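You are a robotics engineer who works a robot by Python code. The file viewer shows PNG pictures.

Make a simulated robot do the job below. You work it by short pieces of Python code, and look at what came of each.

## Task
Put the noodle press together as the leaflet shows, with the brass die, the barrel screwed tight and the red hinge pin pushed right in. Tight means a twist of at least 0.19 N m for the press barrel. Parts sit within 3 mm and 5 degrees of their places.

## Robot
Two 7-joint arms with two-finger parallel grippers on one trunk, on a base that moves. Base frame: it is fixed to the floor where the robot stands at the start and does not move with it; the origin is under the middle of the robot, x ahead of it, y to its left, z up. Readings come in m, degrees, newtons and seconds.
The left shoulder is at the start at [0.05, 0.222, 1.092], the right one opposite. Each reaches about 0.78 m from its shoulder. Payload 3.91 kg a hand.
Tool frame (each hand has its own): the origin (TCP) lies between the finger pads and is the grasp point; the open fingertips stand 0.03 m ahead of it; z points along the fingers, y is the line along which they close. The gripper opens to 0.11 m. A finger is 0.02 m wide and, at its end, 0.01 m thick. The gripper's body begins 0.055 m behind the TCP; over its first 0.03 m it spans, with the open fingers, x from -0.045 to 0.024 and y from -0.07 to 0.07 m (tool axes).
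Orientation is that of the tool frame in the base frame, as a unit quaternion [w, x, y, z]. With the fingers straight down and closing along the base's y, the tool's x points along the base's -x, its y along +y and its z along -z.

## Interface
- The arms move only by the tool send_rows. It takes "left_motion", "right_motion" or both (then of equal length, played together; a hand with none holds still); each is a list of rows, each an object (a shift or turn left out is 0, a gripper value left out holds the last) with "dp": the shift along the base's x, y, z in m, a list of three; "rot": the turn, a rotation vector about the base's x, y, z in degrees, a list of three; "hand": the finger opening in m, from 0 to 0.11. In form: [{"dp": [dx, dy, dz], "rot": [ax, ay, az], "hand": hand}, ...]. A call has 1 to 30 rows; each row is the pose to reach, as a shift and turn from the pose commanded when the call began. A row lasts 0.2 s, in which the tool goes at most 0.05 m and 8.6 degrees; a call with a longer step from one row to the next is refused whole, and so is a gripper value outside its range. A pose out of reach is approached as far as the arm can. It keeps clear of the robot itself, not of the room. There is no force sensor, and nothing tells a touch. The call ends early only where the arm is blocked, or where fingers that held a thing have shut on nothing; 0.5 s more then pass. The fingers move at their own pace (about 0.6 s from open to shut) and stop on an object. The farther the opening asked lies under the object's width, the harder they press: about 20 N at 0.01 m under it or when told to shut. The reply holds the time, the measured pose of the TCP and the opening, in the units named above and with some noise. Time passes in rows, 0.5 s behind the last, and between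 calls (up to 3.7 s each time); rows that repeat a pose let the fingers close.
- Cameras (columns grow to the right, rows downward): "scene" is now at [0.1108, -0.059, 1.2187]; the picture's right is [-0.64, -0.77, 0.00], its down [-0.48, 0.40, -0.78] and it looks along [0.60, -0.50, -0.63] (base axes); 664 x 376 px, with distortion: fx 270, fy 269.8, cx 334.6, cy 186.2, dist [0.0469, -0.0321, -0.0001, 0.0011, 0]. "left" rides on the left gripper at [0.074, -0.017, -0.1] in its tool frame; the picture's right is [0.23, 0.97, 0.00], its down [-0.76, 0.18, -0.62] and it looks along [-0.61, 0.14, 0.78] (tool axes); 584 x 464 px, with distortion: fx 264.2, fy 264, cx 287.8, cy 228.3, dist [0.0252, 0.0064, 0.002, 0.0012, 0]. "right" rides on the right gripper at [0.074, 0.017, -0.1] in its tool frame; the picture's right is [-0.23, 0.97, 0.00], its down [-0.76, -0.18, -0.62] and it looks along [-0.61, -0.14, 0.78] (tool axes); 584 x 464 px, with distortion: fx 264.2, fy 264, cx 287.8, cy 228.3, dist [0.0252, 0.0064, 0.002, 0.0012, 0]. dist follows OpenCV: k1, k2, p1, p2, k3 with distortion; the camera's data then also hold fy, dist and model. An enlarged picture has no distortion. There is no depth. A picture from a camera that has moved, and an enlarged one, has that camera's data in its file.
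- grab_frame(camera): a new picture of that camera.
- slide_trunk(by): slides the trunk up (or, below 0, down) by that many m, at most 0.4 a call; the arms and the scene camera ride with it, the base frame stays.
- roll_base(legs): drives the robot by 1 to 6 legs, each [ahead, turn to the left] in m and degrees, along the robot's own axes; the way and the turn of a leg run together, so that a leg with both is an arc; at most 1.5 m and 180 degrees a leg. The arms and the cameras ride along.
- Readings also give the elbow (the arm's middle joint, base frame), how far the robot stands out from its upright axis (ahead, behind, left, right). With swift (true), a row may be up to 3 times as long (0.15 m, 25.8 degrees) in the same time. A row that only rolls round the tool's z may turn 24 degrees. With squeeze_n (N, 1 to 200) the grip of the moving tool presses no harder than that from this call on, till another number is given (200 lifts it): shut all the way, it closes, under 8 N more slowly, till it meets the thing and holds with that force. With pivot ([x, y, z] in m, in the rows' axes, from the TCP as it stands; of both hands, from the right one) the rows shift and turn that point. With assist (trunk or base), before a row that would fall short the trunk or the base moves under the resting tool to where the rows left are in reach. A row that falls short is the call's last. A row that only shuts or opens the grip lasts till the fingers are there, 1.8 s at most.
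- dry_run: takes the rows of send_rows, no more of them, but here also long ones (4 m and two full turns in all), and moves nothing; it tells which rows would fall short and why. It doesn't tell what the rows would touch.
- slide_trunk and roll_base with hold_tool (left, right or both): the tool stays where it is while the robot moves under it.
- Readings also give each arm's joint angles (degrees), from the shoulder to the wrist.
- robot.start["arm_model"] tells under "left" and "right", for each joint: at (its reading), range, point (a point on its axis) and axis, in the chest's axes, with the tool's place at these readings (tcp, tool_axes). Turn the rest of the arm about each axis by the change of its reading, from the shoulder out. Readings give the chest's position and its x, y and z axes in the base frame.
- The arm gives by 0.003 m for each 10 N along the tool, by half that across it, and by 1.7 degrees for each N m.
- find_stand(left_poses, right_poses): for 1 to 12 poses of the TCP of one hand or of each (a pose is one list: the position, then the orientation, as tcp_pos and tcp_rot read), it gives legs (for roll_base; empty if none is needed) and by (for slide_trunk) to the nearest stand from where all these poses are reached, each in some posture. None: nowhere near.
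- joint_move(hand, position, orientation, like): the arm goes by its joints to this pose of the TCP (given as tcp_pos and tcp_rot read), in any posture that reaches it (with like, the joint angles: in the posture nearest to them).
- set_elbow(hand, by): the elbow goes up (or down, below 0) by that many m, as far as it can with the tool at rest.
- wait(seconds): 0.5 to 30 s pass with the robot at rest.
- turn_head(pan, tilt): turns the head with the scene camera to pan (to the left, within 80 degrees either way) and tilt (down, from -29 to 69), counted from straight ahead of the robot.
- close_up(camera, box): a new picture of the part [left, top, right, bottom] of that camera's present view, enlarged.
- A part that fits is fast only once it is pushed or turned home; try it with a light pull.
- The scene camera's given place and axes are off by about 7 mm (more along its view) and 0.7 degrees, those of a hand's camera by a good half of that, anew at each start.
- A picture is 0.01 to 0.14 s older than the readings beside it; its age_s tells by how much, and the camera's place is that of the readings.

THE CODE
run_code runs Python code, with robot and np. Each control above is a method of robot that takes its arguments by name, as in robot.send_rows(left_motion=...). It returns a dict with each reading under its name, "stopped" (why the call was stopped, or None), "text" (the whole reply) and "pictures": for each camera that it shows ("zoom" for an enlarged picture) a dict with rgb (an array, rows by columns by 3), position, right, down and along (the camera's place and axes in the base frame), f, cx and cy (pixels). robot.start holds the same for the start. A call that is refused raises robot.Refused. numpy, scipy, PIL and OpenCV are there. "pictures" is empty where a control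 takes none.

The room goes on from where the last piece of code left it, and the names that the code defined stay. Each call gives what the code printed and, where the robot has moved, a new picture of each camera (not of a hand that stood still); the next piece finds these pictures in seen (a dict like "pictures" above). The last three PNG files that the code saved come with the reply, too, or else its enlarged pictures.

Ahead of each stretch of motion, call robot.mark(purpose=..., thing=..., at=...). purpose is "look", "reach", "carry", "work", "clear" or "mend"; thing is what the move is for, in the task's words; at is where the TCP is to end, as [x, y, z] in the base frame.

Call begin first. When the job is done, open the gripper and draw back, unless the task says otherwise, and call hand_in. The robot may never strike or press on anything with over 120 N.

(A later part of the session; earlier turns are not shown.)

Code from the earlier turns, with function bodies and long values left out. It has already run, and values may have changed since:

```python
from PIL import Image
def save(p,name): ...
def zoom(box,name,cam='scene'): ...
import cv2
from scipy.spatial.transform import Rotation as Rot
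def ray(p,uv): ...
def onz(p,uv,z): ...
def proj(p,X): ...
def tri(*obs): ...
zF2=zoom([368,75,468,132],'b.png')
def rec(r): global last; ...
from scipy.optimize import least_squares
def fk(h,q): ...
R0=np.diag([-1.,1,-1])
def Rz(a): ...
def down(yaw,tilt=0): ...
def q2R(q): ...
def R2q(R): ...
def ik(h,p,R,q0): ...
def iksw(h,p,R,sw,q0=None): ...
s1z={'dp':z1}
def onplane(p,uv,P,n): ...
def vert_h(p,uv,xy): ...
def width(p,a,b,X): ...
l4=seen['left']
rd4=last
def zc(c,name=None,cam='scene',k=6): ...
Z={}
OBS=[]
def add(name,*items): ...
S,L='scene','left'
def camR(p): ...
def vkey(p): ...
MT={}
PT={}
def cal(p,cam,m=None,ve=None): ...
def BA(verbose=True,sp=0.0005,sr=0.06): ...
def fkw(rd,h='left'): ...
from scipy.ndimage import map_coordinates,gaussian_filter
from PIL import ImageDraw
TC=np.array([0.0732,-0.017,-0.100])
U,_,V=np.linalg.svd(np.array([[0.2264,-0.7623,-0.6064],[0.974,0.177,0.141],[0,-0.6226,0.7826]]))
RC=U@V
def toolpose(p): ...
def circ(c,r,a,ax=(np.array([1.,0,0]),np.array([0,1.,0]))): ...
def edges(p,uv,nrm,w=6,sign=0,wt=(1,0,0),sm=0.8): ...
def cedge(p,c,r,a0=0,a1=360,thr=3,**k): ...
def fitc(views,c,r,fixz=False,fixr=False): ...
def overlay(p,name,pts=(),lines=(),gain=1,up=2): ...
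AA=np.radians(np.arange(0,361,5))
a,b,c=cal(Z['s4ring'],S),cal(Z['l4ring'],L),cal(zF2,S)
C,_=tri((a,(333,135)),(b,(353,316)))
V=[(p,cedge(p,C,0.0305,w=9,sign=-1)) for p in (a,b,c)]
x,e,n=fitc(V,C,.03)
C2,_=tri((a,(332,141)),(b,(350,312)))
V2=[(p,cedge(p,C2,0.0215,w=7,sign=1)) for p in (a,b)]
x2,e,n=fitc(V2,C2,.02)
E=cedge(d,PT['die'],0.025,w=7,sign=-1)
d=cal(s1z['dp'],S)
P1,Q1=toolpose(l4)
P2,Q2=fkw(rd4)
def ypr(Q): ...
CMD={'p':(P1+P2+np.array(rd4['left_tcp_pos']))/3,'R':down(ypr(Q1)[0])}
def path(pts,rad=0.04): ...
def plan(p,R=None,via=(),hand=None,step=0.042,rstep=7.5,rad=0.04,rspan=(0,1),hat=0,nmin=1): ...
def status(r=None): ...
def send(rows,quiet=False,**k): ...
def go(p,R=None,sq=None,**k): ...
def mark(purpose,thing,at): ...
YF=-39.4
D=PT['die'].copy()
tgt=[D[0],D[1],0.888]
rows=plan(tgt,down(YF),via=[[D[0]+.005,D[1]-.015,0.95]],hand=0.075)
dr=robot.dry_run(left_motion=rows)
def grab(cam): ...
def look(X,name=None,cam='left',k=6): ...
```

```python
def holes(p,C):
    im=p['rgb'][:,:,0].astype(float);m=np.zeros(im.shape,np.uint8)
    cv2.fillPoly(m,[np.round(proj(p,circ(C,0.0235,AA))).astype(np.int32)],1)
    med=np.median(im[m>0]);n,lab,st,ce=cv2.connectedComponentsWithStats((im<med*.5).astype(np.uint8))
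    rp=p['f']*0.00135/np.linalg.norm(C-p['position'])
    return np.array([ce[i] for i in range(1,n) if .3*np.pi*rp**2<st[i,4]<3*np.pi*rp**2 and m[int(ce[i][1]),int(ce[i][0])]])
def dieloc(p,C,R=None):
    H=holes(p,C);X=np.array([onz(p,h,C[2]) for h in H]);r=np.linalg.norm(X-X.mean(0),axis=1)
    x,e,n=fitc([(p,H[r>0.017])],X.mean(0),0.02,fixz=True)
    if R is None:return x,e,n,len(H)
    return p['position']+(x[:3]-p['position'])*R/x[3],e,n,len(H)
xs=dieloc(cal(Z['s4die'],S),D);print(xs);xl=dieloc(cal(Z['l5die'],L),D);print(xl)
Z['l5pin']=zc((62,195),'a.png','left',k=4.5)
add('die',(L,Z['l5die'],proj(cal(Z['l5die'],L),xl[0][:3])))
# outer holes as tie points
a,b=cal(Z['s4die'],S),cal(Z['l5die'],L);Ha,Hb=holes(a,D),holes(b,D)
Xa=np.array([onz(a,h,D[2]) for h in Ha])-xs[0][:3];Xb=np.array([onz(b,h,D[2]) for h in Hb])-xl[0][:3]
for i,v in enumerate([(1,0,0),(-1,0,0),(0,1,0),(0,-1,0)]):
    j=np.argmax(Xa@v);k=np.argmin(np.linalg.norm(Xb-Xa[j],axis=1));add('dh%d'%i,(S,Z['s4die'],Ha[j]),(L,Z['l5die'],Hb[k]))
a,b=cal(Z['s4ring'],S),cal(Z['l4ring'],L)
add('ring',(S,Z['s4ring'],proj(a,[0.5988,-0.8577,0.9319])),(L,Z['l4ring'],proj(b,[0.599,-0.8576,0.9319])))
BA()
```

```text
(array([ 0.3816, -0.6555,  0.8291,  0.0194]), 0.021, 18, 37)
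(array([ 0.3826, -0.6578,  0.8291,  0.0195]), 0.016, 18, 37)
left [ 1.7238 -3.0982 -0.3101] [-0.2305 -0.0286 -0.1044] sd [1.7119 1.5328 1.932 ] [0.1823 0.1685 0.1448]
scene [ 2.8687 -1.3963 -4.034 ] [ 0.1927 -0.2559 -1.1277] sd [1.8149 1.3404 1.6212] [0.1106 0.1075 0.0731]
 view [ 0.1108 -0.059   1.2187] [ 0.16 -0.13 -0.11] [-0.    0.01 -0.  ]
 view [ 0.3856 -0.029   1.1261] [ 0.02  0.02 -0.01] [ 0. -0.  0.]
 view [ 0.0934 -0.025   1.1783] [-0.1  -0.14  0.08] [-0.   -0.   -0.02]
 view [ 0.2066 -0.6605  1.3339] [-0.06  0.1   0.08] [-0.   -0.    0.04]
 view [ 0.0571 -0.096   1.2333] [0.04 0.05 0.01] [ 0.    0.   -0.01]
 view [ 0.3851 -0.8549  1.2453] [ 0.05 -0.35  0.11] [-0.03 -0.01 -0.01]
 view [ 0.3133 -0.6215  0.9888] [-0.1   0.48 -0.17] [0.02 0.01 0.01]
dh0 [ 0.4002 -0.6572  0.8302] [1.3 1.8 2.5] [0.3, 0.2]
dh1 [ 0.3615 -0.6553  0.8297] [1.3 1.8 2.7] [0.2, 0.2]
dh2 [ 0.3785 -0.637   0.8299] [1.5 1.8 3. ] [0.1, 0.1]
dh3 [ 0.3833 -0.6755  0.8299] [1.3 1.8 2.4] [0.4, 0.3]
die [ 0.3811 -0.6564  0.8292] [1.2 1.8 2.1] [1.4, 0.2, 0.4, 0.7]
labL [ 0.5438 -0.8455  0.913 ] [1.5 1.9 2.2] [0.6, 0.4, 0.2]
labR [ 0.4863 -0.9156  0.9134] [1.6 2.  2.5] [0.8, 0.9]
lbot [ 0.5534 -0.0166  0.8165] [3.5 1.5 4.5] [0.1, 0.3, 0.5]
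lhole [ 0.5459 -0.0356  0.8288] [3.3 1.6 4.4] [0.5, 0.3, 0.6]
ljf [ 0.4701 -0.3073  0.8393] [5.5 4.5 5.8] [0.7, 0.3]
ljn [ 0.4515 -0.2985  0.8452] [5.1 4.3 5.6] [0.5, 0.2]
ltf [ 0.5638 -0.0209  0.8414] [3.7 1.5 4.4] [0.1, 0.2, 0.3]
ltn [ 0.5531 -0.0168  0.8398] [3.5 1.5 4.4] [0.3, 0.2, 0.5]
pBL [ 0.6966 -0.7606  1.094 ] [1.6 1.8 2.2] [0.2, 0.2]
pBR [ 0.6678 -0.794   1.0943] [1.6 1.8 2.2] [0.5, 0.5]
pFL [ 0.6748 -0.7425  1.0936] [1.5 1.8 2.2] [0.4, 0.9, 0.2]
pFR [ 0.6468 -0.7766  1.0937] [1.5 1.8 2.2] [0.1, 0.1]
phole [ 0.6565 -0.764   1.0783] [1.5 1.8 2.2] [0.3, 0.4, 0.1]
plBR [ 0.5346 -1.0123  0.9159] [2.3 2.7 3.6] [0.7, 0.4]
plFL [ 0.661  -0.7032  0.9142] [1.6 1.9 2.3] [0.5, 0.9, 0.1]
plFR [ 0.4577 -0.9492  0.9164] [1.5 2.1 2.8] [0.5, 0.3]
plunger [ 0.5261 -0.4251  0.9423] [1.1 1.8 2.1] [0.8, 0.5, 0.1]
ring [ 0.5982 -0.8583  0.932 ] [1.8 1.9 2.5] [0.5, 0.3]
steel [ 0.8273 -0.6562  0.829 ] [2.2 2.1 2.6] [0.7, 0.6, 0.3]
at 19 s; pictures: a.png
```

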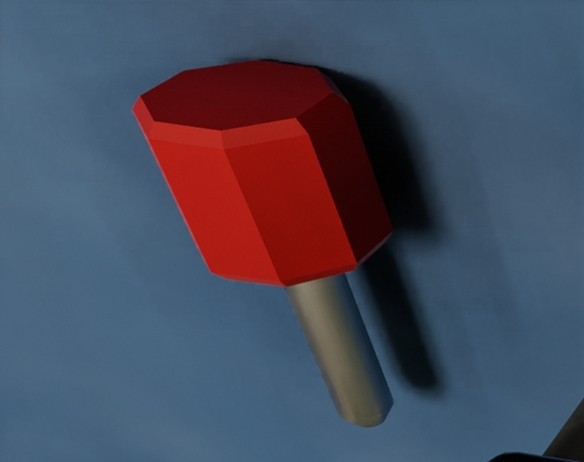

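```python
FING=[(Z['l4fA'],(427,41),1,-1),(Z['l4fA'],(429,234),-1,-1),(Z['l4fB'],(202,31),1,1),(Z['l4fB'],(119,189),-1,1)]
def BA(verbose=True,sp=0.0006,sr=0.06,show=None):
    names=sorted({o[0] for o in OBS});cams=sorted({o[1] for o in OBS})
    views=[];vi=[]
    for o in OBS:
        k=np.r_[o[2]['position'],o[2]['along']]
        for j,v in enumerate(views):
            if np.abs(v-k).max()<0.0003: vi.append(j);break
        else: views.append(k);vi.append(len(views)-1)
    X0=[tri(*[(cal(o[2],o[1]),o[3]) for o in OBS if o[0]==n])[0] for n in names]
    nc,nv=len(cams),len(views)
    dirs=[camR(o[2]).T@ray(o[2],o[3])[1] for o in OBS];Rs=[camR(o[2]) for o in OBS]
    fd=[camR(p).T@ray(p,uv)[1] for p,uv,_,_ in FING]
    sig={'scene':np.r_[.004,.004,.006,np.radians([.5]*3)],'left':np.r_[.0025,.0025,.0035,np.radians([.3]*3)]};sig['right']=sig['left']
    def f(x):
        M=x[:6*nc].reshape(-1,6);V=x[6*nc:6*(nc+nv)].reshape(-1,6);X=x[6*(nc+nv):].reshape(-1,3);res=[]
        RM=Rot.from_rotvec(M[:,3:]).as_matrix();RV=Rot.from_rotvec(V[:,3:]).as_matrix()
        for o,j,d,R in zip(OBS,vi,dirs,Rs):
            c=cams.index(o[1]);pos=o[2]['position']+R@M[c,:3]+V[j,:3];Q=RV[j]@R@RM[c]
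            y=Q.T@(X[names.index(o[0])]-pos);res.append((y[:2]/y[2]-d[:2]/d[2])*o[2]['f']/1.0)
        c=cams.index('left')
        for (p,uv,sx,sy),d in zip(FING,fd):
            y=(RC@RM[c]).T@(X[-1]*[sx,sy,1]-TC-RC@M[c,:3]);res.append((y[:2]/y[2]-d[:2]/d[2])*p['f']/3)
        res.append((X[-1]-[.01,.0553,.03])/[.002,.0006,.0005])
        return np.r_[np.concatenate(res),np.concatenate([M[i]/sig[c] for i,c in enumerate(cams)]),(V/np.r_[[sp]*3,np.radians([sr]*3)]).ravel()]
    s=least_squares(f,np.r_[np.zeros(6*(nc+nv)),np.ravel(X0),.01,.055,.03],x_scale=0.001,loss='soft_l1',f_scale=2)
    sd=np.sqrt(np.diag(np.linalg.inv(s.jac.T@s.jac)));print('finger',s.x[-3:])
    for i,c in enumerate(cams):
        MT[c]=s.x[6*i:6*i+6];print(c,MT[c][:3]*1000,np.degrees(MT[c][3:]),'sd',sd[6*i:6*i+3]*1000,np.degrees(sd[6*i+3:6*i+6]))
    if verbose:
        for j,v in enumerate(views):
            e=s.x[6*(nc+j):6*(nc+j+1)];print(' view',v[:3],(e[:3]*1000).round(2),np.degrees(e[3:]).round(2))
    e=np.linalg.norm(s.fun[:2*len(OBS)].reshape(-1,2),axis=1)
    for i,n in enumerate(names):
        k=6*(nc+nv)+3*i;PT[n]=s.x[k:k+3]
        if verbose and (show is None or n in show): print(n,PT[n],(sd[k:k+3]*1000).round(1),[round(float(e[j]),1) for j,o in enumerate(OBS) if o[0]==n])
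BA(show=['die','ring','phole','plunger','lbot','steel','plFL','plFR','plBR'])
Z['s5ring']=zc((354,200));p=Z['s5ring'];print(p['position'],p['along'])
def ringloc(p,C=None):
    C=PT['ring'] if C is None else C
    for w in (14,5):
        x,e,n=fitc([(p,cedge(p,C,0.0304,w=w,sign=-1))],C,.0304,fixz=True);C=x[:3]
    return x,e,n
for k in ('s4ring','s5ring'):
    a=cal(Z[k],S);x=ringloc(a);print(x,proj(a,x[0][:3]))
D=PT['die'].copy()
xs=dieloc(cal(Z['s4die'],S),D);print(xs);xl=dieloc(cal(Z['l5die'],L),D);print(xl)
```

```text
finger [0.0097 0.0554 0.03  ]
left [ 1.4176 -1.7882 -0.0879] [-0.2133  0.022  -0.2489] sd [0.5329 0.6022 1.2351] [0.1858 0.1739 0.1072]
scene [ 2.7289 -1.81   -3.9094] [ 0.2218 -0.257  -1.1561] sd [1.1903 1.1711 1.1369] [0.1058 0.1072 0.0729]
 view [ 0.1108 -0.059   1.2187] [ 0.24 -0.14 -0.17] [ 0.01  0.01 -0.01]
 view [ 0.3856 -0.029   1.1261] [ 0.01 -0.1  -0.02] [-0.01  0.   -0.  ]
 view [ 0.0934 -0.025   1.1783] [-0.25 -0.17  0.1 ] [-0.01  0.01 -0.02]
 view [ 0.2066 -0.6605  1.3339] [0.03 0.   0.15] [-0.02 -0.01  0.04]
 view [ 0.0571 -0.096   1.2333] [0.13 0.14 0.05] [ 0. -0. -0.]
 view [ 0.3851 -0.8549  1.2453] [ 0.13 -0.41  0.21] [-0.01 -0.02 -0.01]
 view [ 0.3133 -0.6215  0.9888] [-0.28  0.78 -0.32] [0.02 0.01 0.01]
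die [ 0.3819 -0.6568  0.8294] [0.8 0.8 1.4] [1.4, 0.1, 0.4, 0.7]
lbot [ 0.5555 -0.0166  0.8152] [2.7 0.7 3.4] [0.1, 0.3, 0.5]
phole [ 0.6573 -0.7641  1.0788] [1.1 0.7 1.4] [0.2, 0.3, 0.1]
plBR [ 0.5364 -1.0135  0.9155] [2.  2.1 3.1] [0.5, 0.3]
plFL [ 0.6617 -0.7034  0.9147] [1.2 0.9 1.5] [0.6, 0.8, 0.1]
plFR [ 0.4591 -0.9503  0.916 ] [1.2 1.2 2.3] [0.4, 0.2]
plunger [ 0.5267 -0.4254  0.9425] [0.9 0.8 1.4] [1.0, 0.6, 0.1]
ring [ 0.5993 -0.8587  0.9323] [1.5 0.9 1.9] [0.5, 0.3]
steel [ 0.8276 -0.6561  0.8295] [1.8 1.3 1.9] [0.6, 0.6, 0.3]
[ 0.2066 -0.6605  1.3349] [ 0.6929 -0.2684 -0.6692]
(array([ 0.5989, -0.8587,  0.9323,  0.0304]), 0.012, 90) [332.5528 134.0098]
(array([ 0.5988, -0.8587,  0.9323,  0.0304]), 0.007, 90) [332.6182 136.0459]
(array([ 0.3818, -0.6566,  0.8294,  0.0194]), 0.02, 18, 37)
(array([ 0.3825, -0.6578,  0.8294,  0.0196]), 0.025, 18, 37)
at 19 s; pictures: 064_zoom.png
```

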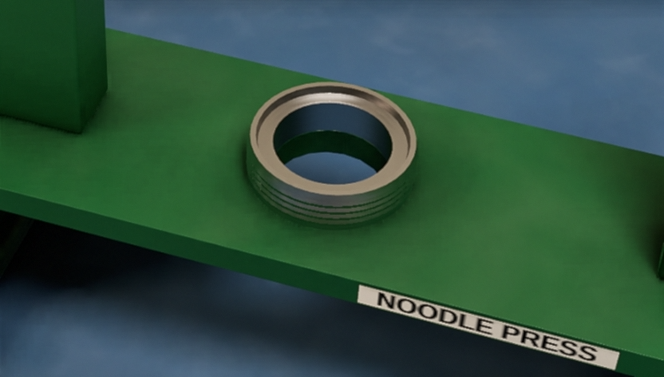

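```python
np.set_printoptions(precision=5)
Z['l6die']=look(D,k=3.5);P,Q=toolpose(Z['l6die']);print(P,ypr(Q))
print(dieloc(cal(Z['l6die'],L),D),dieloc(cal(Z['l5die'],L),D),dieloc(cal(Z['s4die'],S),D))
for R in (0.0193,0.0194):
    X=dieloc(cal(Z['l6die'],L),D,R)[0];print(R,X,Q.T@(X-P))
Z['s6die']=zc((292,344),'a.png')
np.set_printoptions(precision=4)
```

```text
[ 0.38062 -0.65469  0.88874] [-39.18  -0.08   0.09]
(array([ 0.38247, -0.65781,  0.82943,  0.01956]), 0.034, 18, 37) (array([ 0.38246, -0.65782,  0.82943,  0.01956]), 0.025, 18, 37) (array([ 0.38178, -0.65661,  0.82943,  0.01941]), 0.02, 18, 37)
0.0193 [ 0.38153 -0.65729  0.83156] [-0.00237 -0.00132  0.05718]
0.0194 [ 0.38189 -0.65749  0.83075] [-0.00277 -0.00125  0.05799]
at 19 s; pictures: a.png
```

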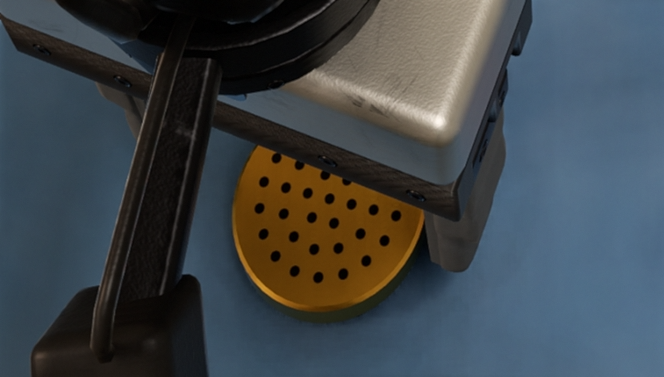

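```python
rows=plan(CMD['p']+[0.001,-0.0026,-0.0353],step=0.02)
rows+=[dict(rows[-1]),dict(rows[-1],hand=0.0)]
send(rows)
Z['l7die']=look(D,'a.png',k=3);P,Q=toolpose(Z['l7die']);print(P,ypr(Q))
x=dieloc(cal(Z['l7die'],L),D,0.0194);print(x,Q.T@(x[0]-P))
Z['s7die']=zc((292,344),'b.png')
```

```text
t 20.1 stop None cmd [ 0.3825 -0.658   0.8527] [-39.4   0.    0. ] 
  read [ 0.3806 -0.6574  0.8537] [-39.77  -0.07   0.15] fk [ 0.3804 -0.658   0.8538] [-39.7   -0.09   0.13] grip 0.0 
  q [84.0, 36.1, -124.5, 128.7, -119.8, 64.6, -82.5] elbow [0.5585, -0.4719, 1.1766] chest [0.0899, -0.6047, 1.2131]
[ 0.3813 -0.6579  0.8542] [-39.65  -0.18   0.09]
Traceback (most recent call last):
  File "code28", line 10, in dieloc
    x,e,n=fitc([(p,H[r>0.017])],X.mean(0),0.02,fixz=True)
          ~~~~^^^^^^^^^^^^^^^^^^^^^^^^^^^^^^^^^^^^^^^^^^^
  File "code25", line 29, in fitc
    s=least_squares(g,x0[free],x_scale=.001,loss='cauchy',f_scale=.15);x=x0.copy();x[free]=s.x
  File "code25", line 28, in g
    x=x0.copy();x[free]=y;return f(x)
                                 ~^^^
  File "code25", line 24, in f
    X=O+D*((x[2]-O[:,2])/D[:,2])[:,None]
                 ~^^^^^
IndexError: too many indices for array: array is 1-dimensional, but 2 were indexed
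at 20 s; pictures: scene, left, a.png
```

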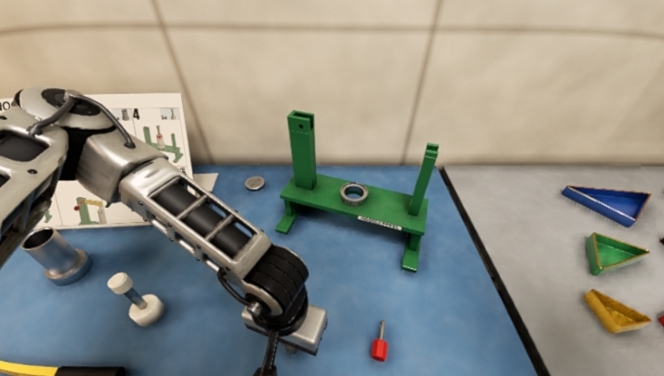

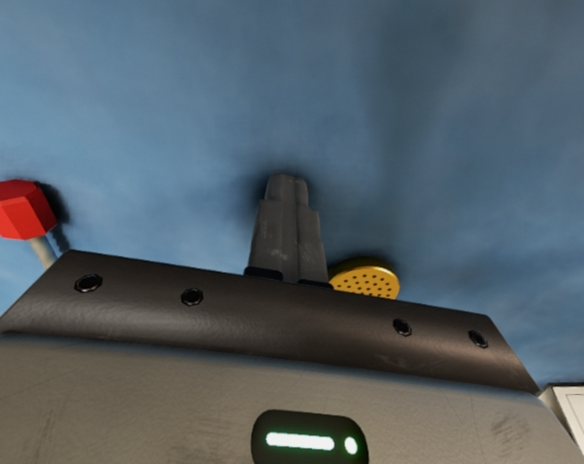

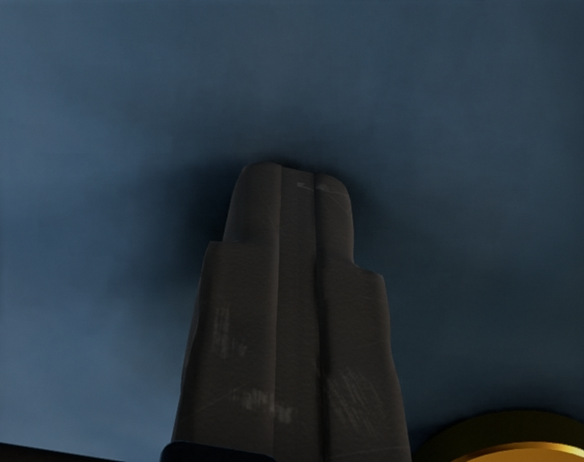

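```python
p=cal(Z['l7die'],L)
print('tip',Q.T@(onplane(p,(299,170),P+Q[:,0]*.0097,Q[:,0])-P))
Z['l7b']=zc((360,275),'a.png','left',k=5)
Z['l7t']=zc((287,205),None,'left',k=6);overlay(Z['l7t'],'b.png',gain=2)
Z['s7']=zc((295,340),None,k=6);overlay(Z['s7'],'c.png',gain=1.6)
print(onz(cal(seen['left'],L),(365,284),0.831))
print(last['text'])
```

```text
tip [0.0097 0.0002 0.0303]
[ 0.4702 -0.6396  0.831 ]
t: 20.1
left_tcp_pos: [0.3806, -0.6574, 0.8537]
left_tcp_rot: [-0.001, 0.34, 0.94, -0.001]
left_grip_width: 0.0
left_joint angles: [84.0, 36.1, -124.5, 128.7, -119.8, 64.6, -82.5]
left_elbow: [0.5585, -0.4719, 1.1766]
right_tcp_pos: [-0.1474, -1.022, 1.1884]
right_tcp_rot: [0.0, 0.312, 0.95, 0.0]
right_grip_width: 0.11
right_joint angles: [120.9, 13.8, 58.6, 125.3, 52.8, 89.5, 32.6]
right_elbow: [0.1399, -1.0249, 1.3659]
left joints allow a turn about the tool's z of: [100.0, -300.0]
trunk travel left (down, up): [-0.455, 0.028]
robot x, y, heading: [0.0894, -0.6047, -36.4]
stands out: [0.364, 0.293, 0.455, 0.548]
chest position: [0.0899, -0.6047, 1.2131]
chest axes: [[0.8064, -0.5914, 0.0], [0.5914, 0.8064, 0.0], [0.0, 0.0, 1.0]]
head pan, tilt: [15.1, 42.0]
at 20 s; pictures: a.png, b.png, c.png
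```

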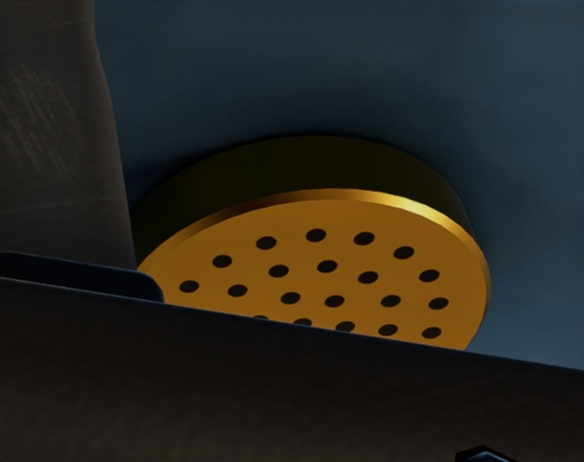

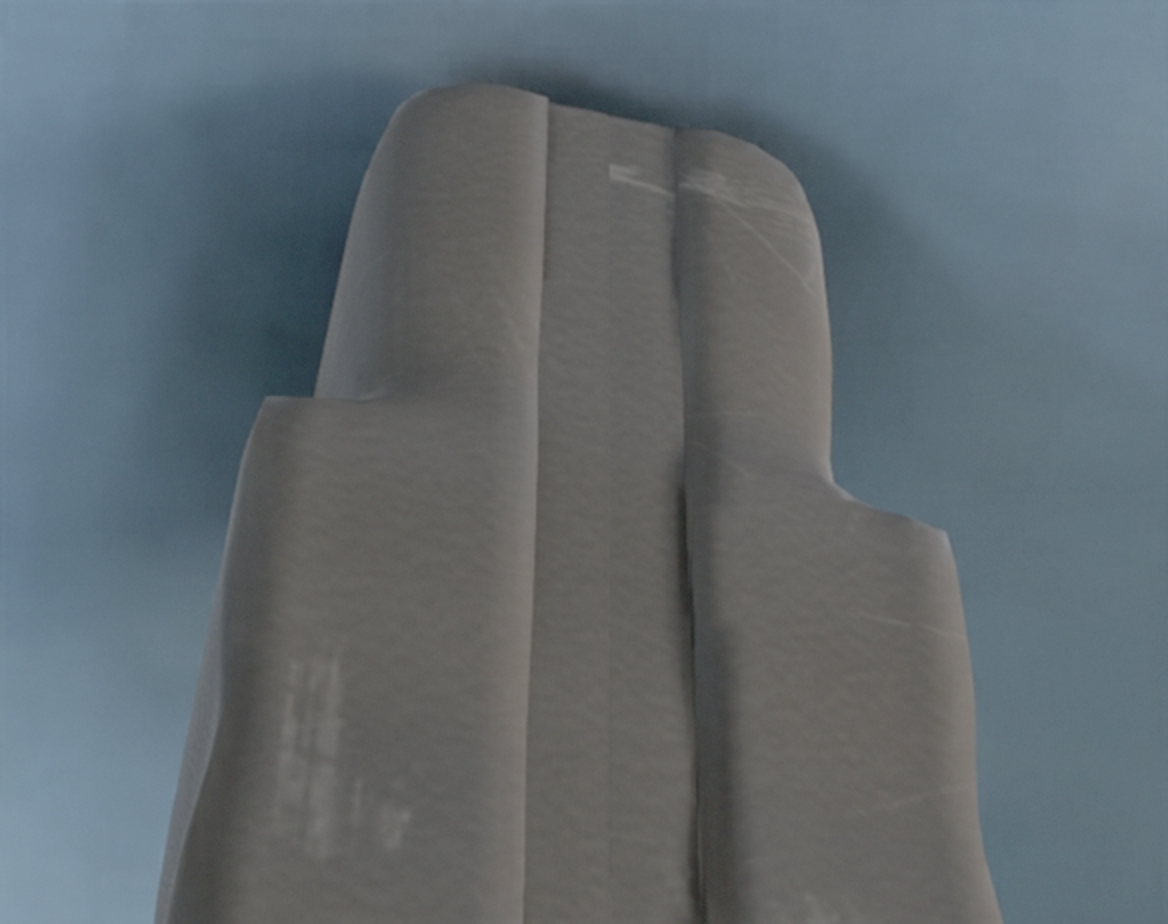

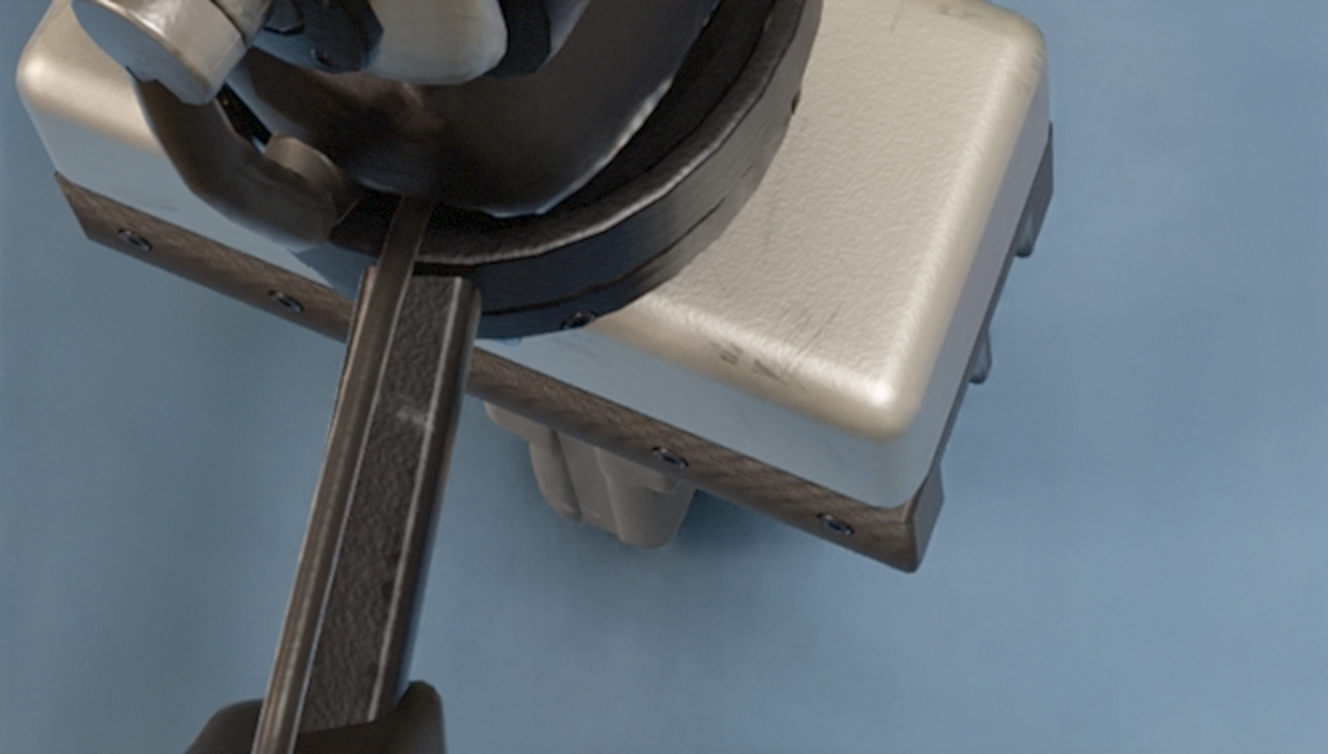

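```python
p=cal(Z['l7b'],L)
H=np.array([(189,286),(222,261),(266,243),(316,235),(364,238),(403,253),(429,276),(438,303),(431,333)],float)
x,e,n=fitc([(p,H)],np.array([.47,-.64,.831]),.0194,fixz=True);print(x,e)
D2=p['position']+(x[:3]-p['position'])*.0194/x[3];print(D2)
overlay(p,'b.png',lines=[circ(D2-[0,0,.0012],.0265,AA),circ(D2-[0,0,.012],.0265,AA)],gain=2.2)
D2=x[:3]
mark('mend','brass die',[D2[0],D2[1],0.85])
go([D2[0]+.001,D2[1],0.878],via=[CMD['p']+[0.005,0,0.032]],hand=0.075,step=0.035,rad=.02)
Z['l8die']=look(D2,'a.png',k=3.2);P,Q=toolpose(Z['l8die']);print(P,ypr(Q))
x=dieloc(cal(Z['l8die'],L),D2,0.0194);print(x,x[0]-P,Q.T@(x[0]-P))
```

```text
[ 0.4795 -0.6447  0.831   0.0194] 0.038
[ 0.4798 -0.6448  0.8308]
t 21.5 stop None cmd [ 0.4805 -0.6447  0.878 ] [-39.4   0.    0. ] 
  read [ 0.4792 -0.6442  0.879 ] [-39.41  -0.07   0.15] fk [ 0.4794 -0.6449  0.8793] [-39.36  -0.06   0.11] grip 0.0746 
  q [92.4, 49.2, -124.2, 121.1, -106.6, 61.7, -107.5] elbow [0.5552, -0.4049, 1.2095] chest [0.0899, -0.6046, 1.2131]
[ 0.48   -0.6452  0.8797] [-39.42  -0.12   0.1 ]
(array([ 0.4795, -0.6443,  0.8308]), 0.029, 18, 37) [-0.0005  0.0008 -0.049 ] [0.0009 0.0004 0.049 ]
at 22 s; pictures: scene, left, b.png, a.png
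```

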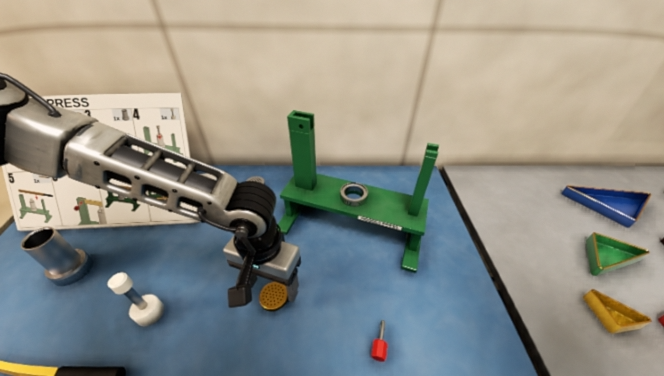

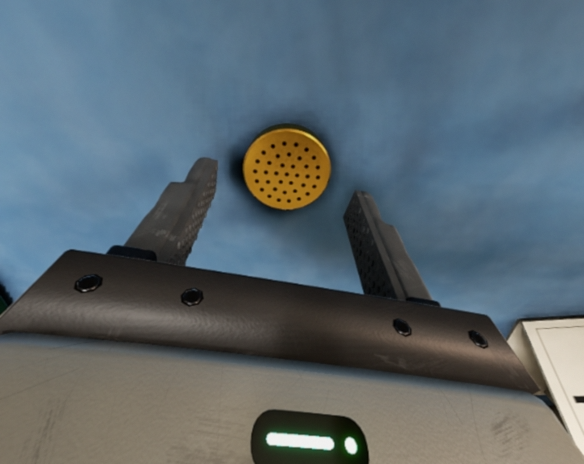

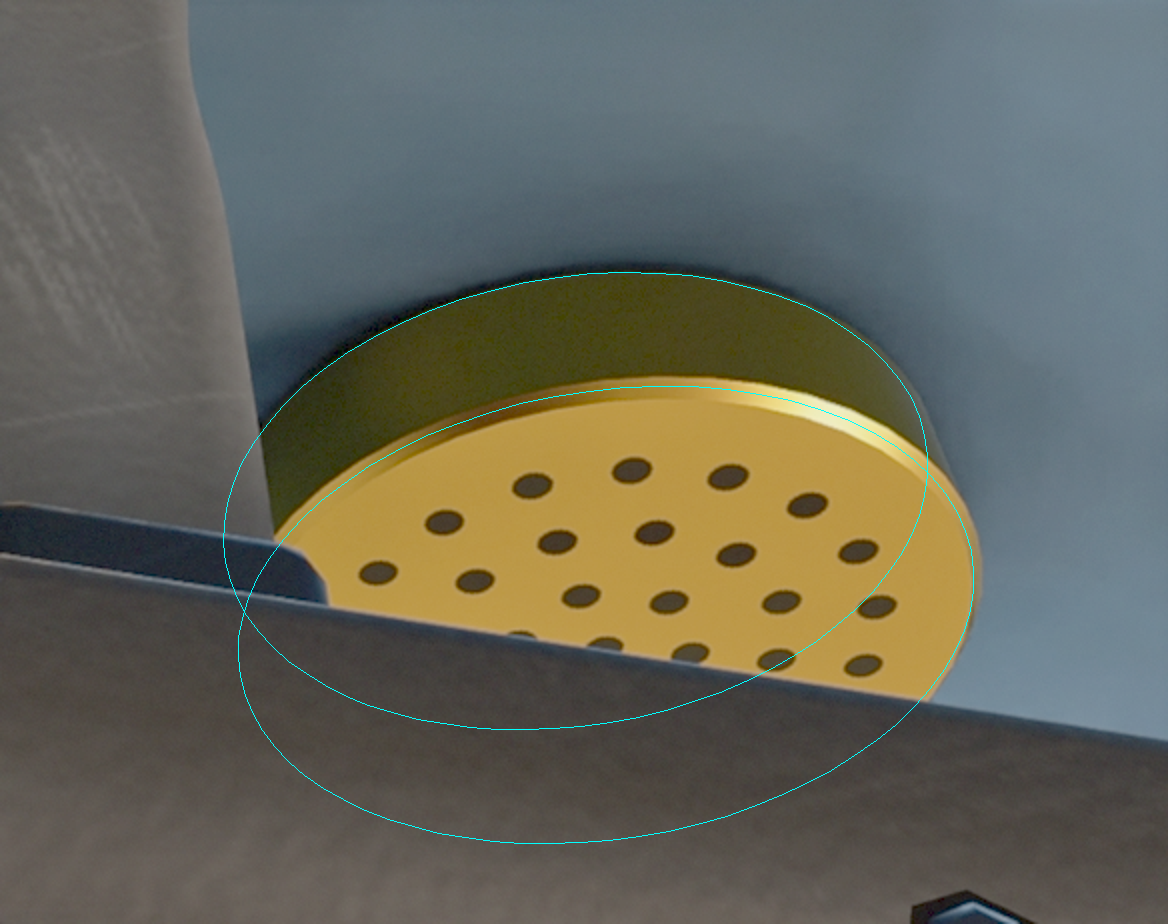

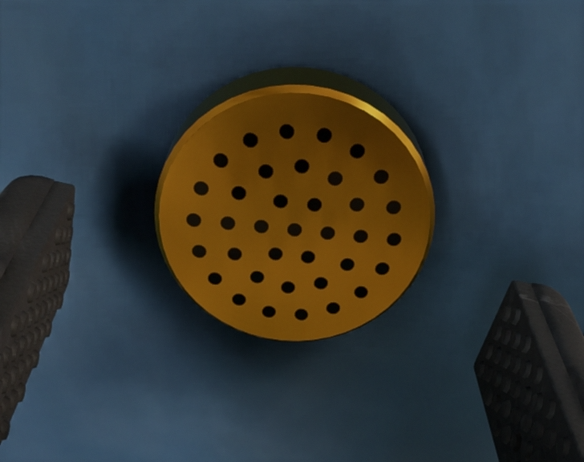

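```python
D2=x[0]
Z['s8die']=look(D2,cam='scene');xs=dieloc(cal(Z['s8die'],S),D2);print(xs)
a,b=cal(Z['s8die'],S),cal(Z['l8die'],L);ua,ub=proj(a,xs[0][:3]),proj(b,D2);X,e=tri((a,ua),(b,ub));print(X,e)
add('die2',(S,Z['s8die'],ua),(L,Z['l8die'],ub),(L,Z['l7b'],proj(cal(Z['l7b'],L),[0.4798,-0.6448,0.8308])))
assert abs(X[2]-D2[2])<0.003
rows=plan(CMD['p']+[-0.0005,0.0007,-0.030],step=0.02,hand=0.066)
rows+=[dict(rows[-1]),dict(rows[-1],hand=0.046)]
send(rows,squeeze_n=7.5)
Z['l9die']=look(D2,'a.png',k=3);P,Q=toolpose(Z['l9die']);print(P,ypr(Q))
Z['s9die']=look(D2,'b.png',cam='scene')
x=dieloc(cal(Z['l9die'],L),D2,0.0194);print(x,Q.T@(x[0]-P))
```

```text
(array([ 0.4794, -0.6439,  0.8308,  0.0194]), 0.027, 18, 37)
[ 0.4787 -0.6439  0.8323] [9.710195836074842e-05, 9.710195836083906e-05]
t 23.9 stop None cmd [ 0.48  -0.644  0.848] [-39.4   0.    0. ] 
  read [ 0.4794 -0.6446  0.85  ] [-39.52  -0.04  -0.11] fk [ 0.4788 -0.6453  0.8502] [-39.56   0.02  -0.04] grip 0.0531 
  q [88.1, 47.2, -125.1, 117.8, -110.3, 59.0, -106.6] elbow [0.5566, -0.4136, 1.193] chest [0.0896, -0.6045, 1.2131]
[ 0.48   -0.6453  0.8501] [-39.43  -0.05  -0.08]
(array([ 0.4792, -0.6448,  0.8305]), 0.032, 18, 37) [ 0.001  -0.0001  0.0196]
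at 24 s; pictures: scene, left, a.png, b.png
```

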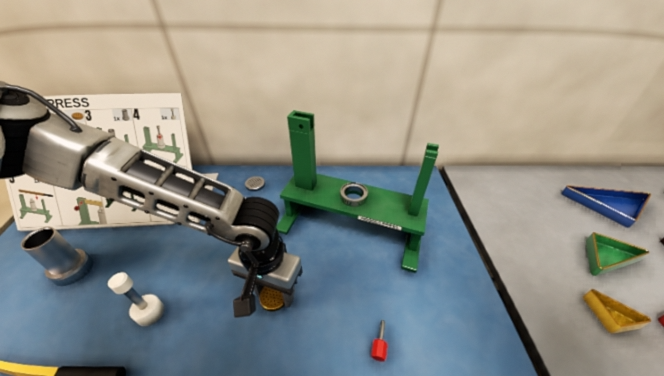

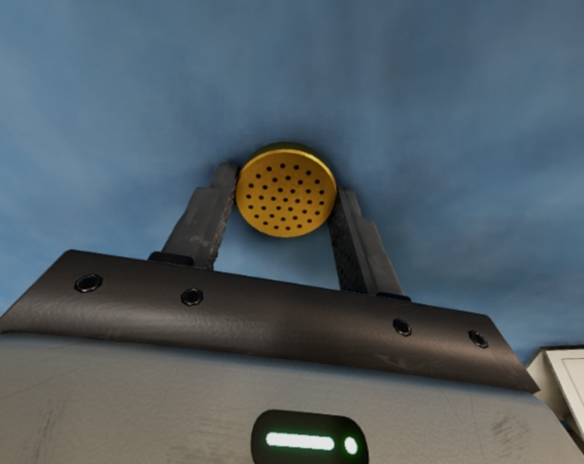

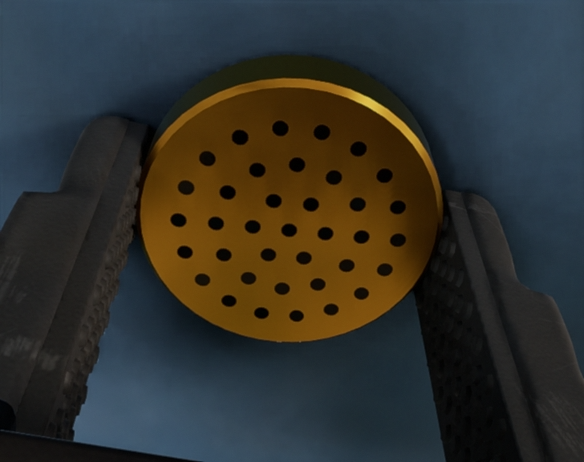

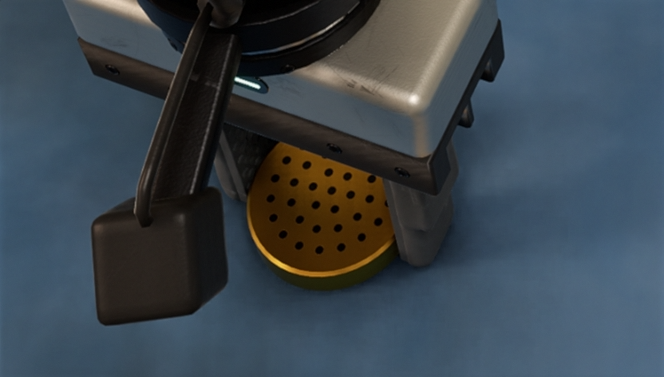

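```python
RG=PT['ring'].copy()
mark('carry','brass die',[RG[0],RG[1],0.962])
go(CMD['p']+[0,0,0.025],step=0.013)
def diecheck(name='a.png',k=3):
    p=zc((287,195),name,'left',k);P,Q=toolpose(p)
    x=dieloc(cal(p,L),P+Q@[0.001,0,0.0196],0.0194);print('tcp',P,ypr(Q),'die',x,Q.T@(x[0]-P));return p,x[0]
_=diecheck()
```

```text
t 24.8 stop None cmd [ 0.48  -0.644  0.873] [-39.4   0.    0. ] 
  read [ 0.4795 -0.6444  0.8735] [-39.52  -0.04  -0.11] fk [ 0.4796 -0.6441  0.873 ] [-39.46   0.1    0.01] grip 0.0531 
  q [92.1, 48.6, -125.2, 120.5, -107.3, 60.8, -107.2] elbow [0.5572, -0.4084, 1.2097] chest [0.09, -0.6046, 1.2131]
tcp [ 0.4811 -0.6437  0.8735] [-39.44   0.09  -0.01] die (array([ 0.4803, -0.6431,  0.8538]), 0.028, 18, 37) [ 0.001  -0.0001  0.0197]
at 25 s; pictures: scene, left, a.png
```

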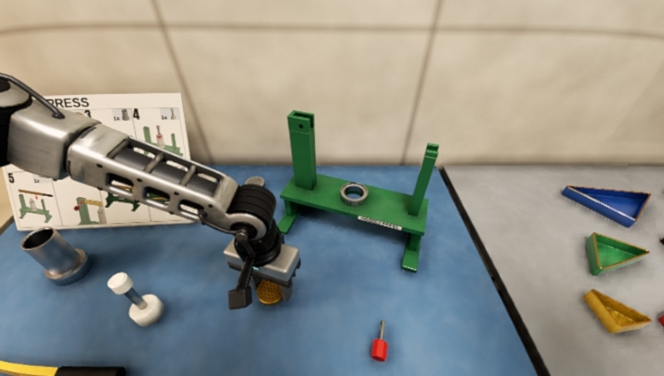

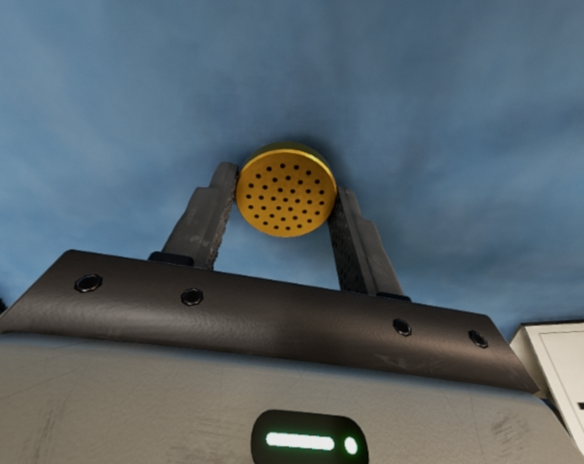

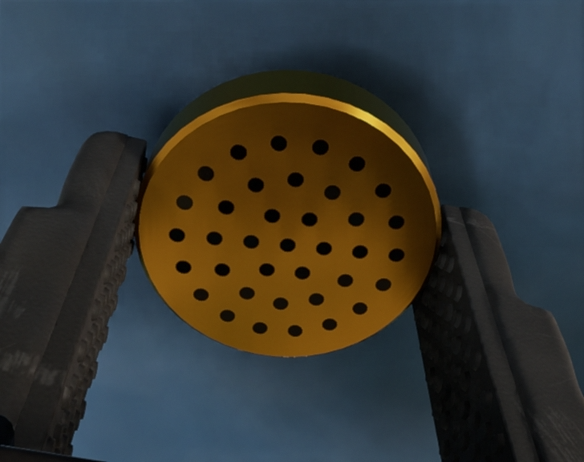

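```python
NF=Rz(YF)@[1,0,0];UF=Rz(YF)@[0,-1,0];UP=np.array([0,0,1.])
hv=np.array([RG[0],RG[1],0.992])
rows=plan(hv,via=[CMD['p']+[0,-.01,0.085],hv-NF*.115+UP*.003],step=0.033,rad=.045)
print(len(rows),robot.dry_run(left_motion=rows)['text'])
send(rows)
Z['l10'],Dn=diecheck(k=2.2)
Z['s10ring']=zc((354,185),'b.png')
```

```text
12 every row is in reach
t 27.7 stop None cmd [ 0.5993 -0.8587  0.992 ] [-39.4   0.    0. ] 
  read [ 0.5988 -0.8602  0.9922] [-39.41   0.19   0.18] fk [ 0.5971 -0.859   0.9923] [-39.47   0.27   0.12] grip 0.0531 
  q [95.9, 13.8, -108.6, 59.8, -76.1, 78.5, -139.6] elbow [0.532, -0.5858, 1.2372] chest [0.0899, -0.6038, 1.2127]
tcp [ 0.5994 -0.8611  0.9928] [-39.41   0.22   0.07] die (array([ 0.5986, -0.8606,  0.973 ]), 0.029, 18, 37) [ 0.0009 -0.0001  0.0198]
at 28 s; pictures: scene, left, a.png, b.png
```

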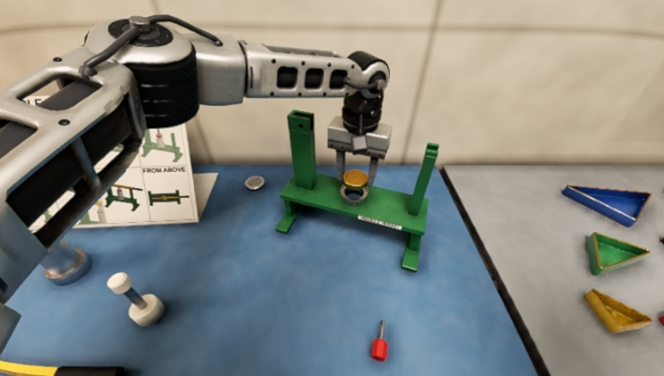

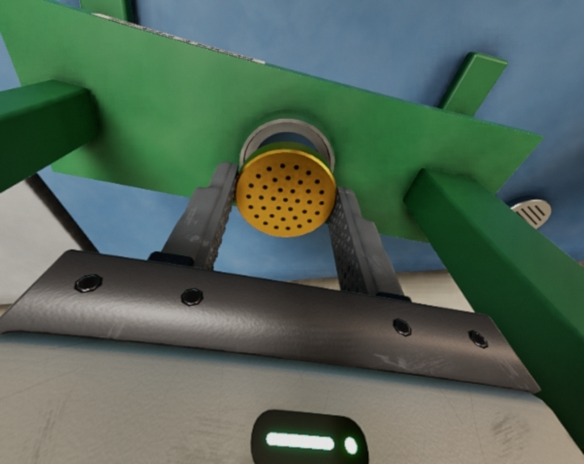

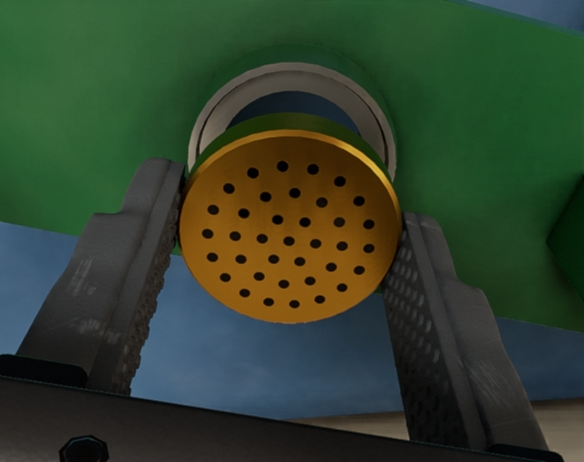

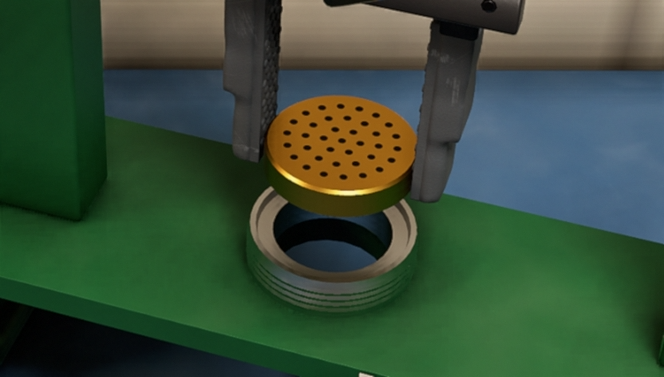

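```python
def ringarc(p,a0,a1,C=None,r=0.0304,sign=-1,ws=(8,4)):
    C=RG if C is None else C
    for w in ws:
        E=cedge(p,C,r,a0,a1,w=w,sign=sign);x,e,n=fitc([(p,E)],C,r,fixz=True);C=x[:3];r=x[3]
    return x,e,n,E
Z['l10b']=zc((290,170),None,'left',k=3.3)
a,b=cal(Z['s10ring'],S),cal(Z['l10b'],L)
xa=ringarc(a,60,245);xb=ringarc(b,62,222);print(xa[:3],xb[:3])
xr=fitc([(a,xa[3]),(b,xb[3])],RG,.0304);print('ring',xr)
da=dieloc(a,Dn);db=dieloc(b,Dn);print(da,db);Xd=tri((a,proj(a,da[0][:3])),(b,proj(b,db[0][:3])));print('die',Xd, 'diff',xr[0][:3]-Xd[0])
Xs=b['position']+(xb[0][:3]-b['position'])*.0304/xb[0][3];print('scale based',Xs,Xs-Dn)
overlay(b,'a.png',[xb[3]],gain=1.3)
Z['l10R']=zc((60,60),'b.png','left',k=4)
Z['l10L']=zc((490,120),'c.png','left',k=3.2)
```

```text
(array([ 0.599 , -0.8586,  0.9323,  0.0304]), 0.03, 37) (array([ 0.5997, -0.8605,  0.9323,  0.0305]), 0.026, 40)
ring (array([ 0.6011, -0.8597,  0.9302,  0.0306]), 0.398, 77)
(array([ 0.5976, -0.8587,  0.973 ,  0.0193]), 0.053, 18, 37) (array([ 0.5987, -0.8606,  0.973 ,  0.0194]), 0.028, 18, 37)
die (array([ 0.6007, -0.8609,  0.97  ]), [0.0006196875951968219, 0.0006196875951968186]) diff [ 0.0004  0.0012 -0.0397]
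scale based [ 0.5995 -0.8603  0.933 ] [ 0.0008  0.0003 -0.04  ]
at 28 s; pictures: a.png, b.png, c.png
```

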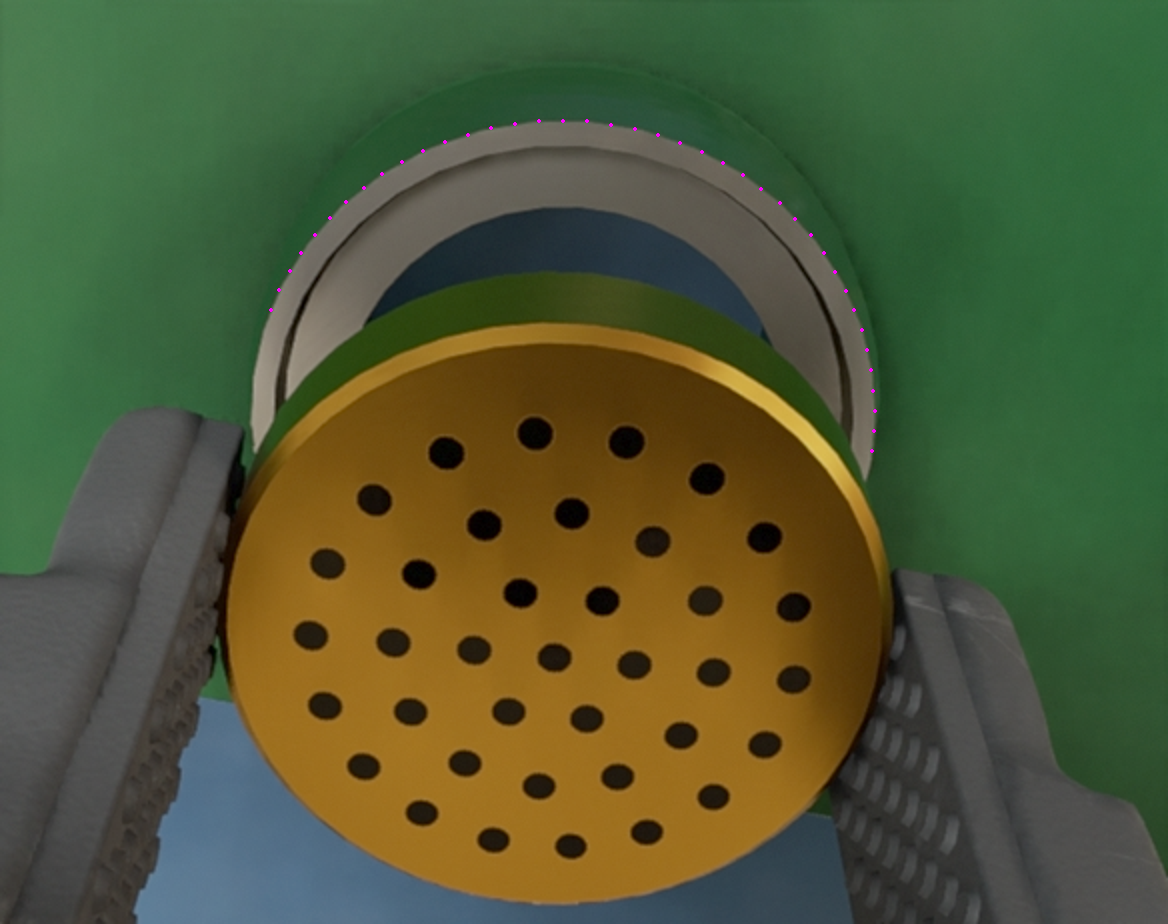

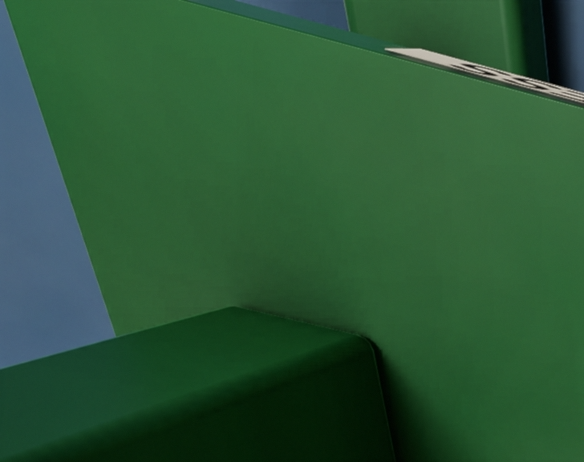

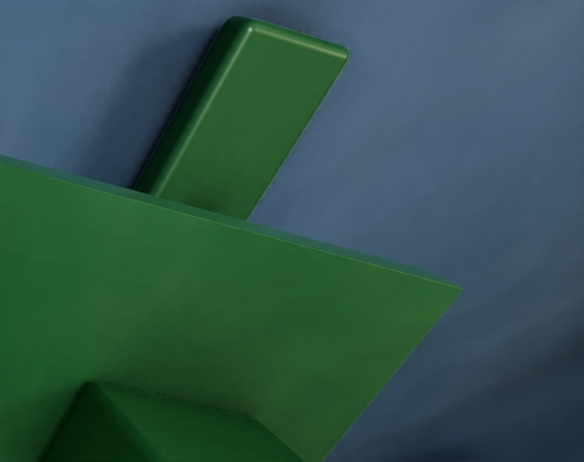

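```python
go(CMD['p']+[0.001,0.0002,-0.0295],step=0.016,nmin=3)
Z['l11'],Dn=diecheck(k=2.8)
Z['s11ring']=zc((354,185),'b.png')
a,b=cal(Z['s11ring'],S),cal(Z['l11'],L)
xa=ringarc(a,80,215,ws=(3,2));xb=ringarc(b,80,200,C=np.array([.5997,-.8605,.9323]));print(xa[:3],xb[:3]);print(dieloc(a,Dn))
```

```text
t 28.9 stop None cmd [ 0.6003 -0.8585  0.9625] [-39.4   0.    0. ] 
  read [ 0.5995 -0.8583  0.9639] [-39.52  -0.04  -0.11] fk [ 0.5975 -0.8583  0.9651] [-39.5   -0.09  -0.06] grip 0.0531 
  q [93.1, 13.7, -109.3, 59.4, -77.7, 75.6, -139.6] elbow [0.5307, -0.5843, 1.2212] chest [0.0896, -0.6037, 1.2128]
tcp [ 0.599  -0.8577  0.9637] [-39.45  -0.1   -0.16] die (array([ 0.5982, -0.8571,  0.9441]), 0.03, 18, 37) [ 0.001  -0.0001  0.0196]
(array([ 0.5988, -0.8589,  0.9323,  0.0306]), 0.081, 31) (array([ 0.5982, -0.8571,  0.9323,  0.0269]), 0.033, 26)
(array([ 0.5997, -0.8584,  0.9441,  0.0194]), 0.048, 18, 37)
at 29 s; pictures: scene, left, a.png, b.png
```

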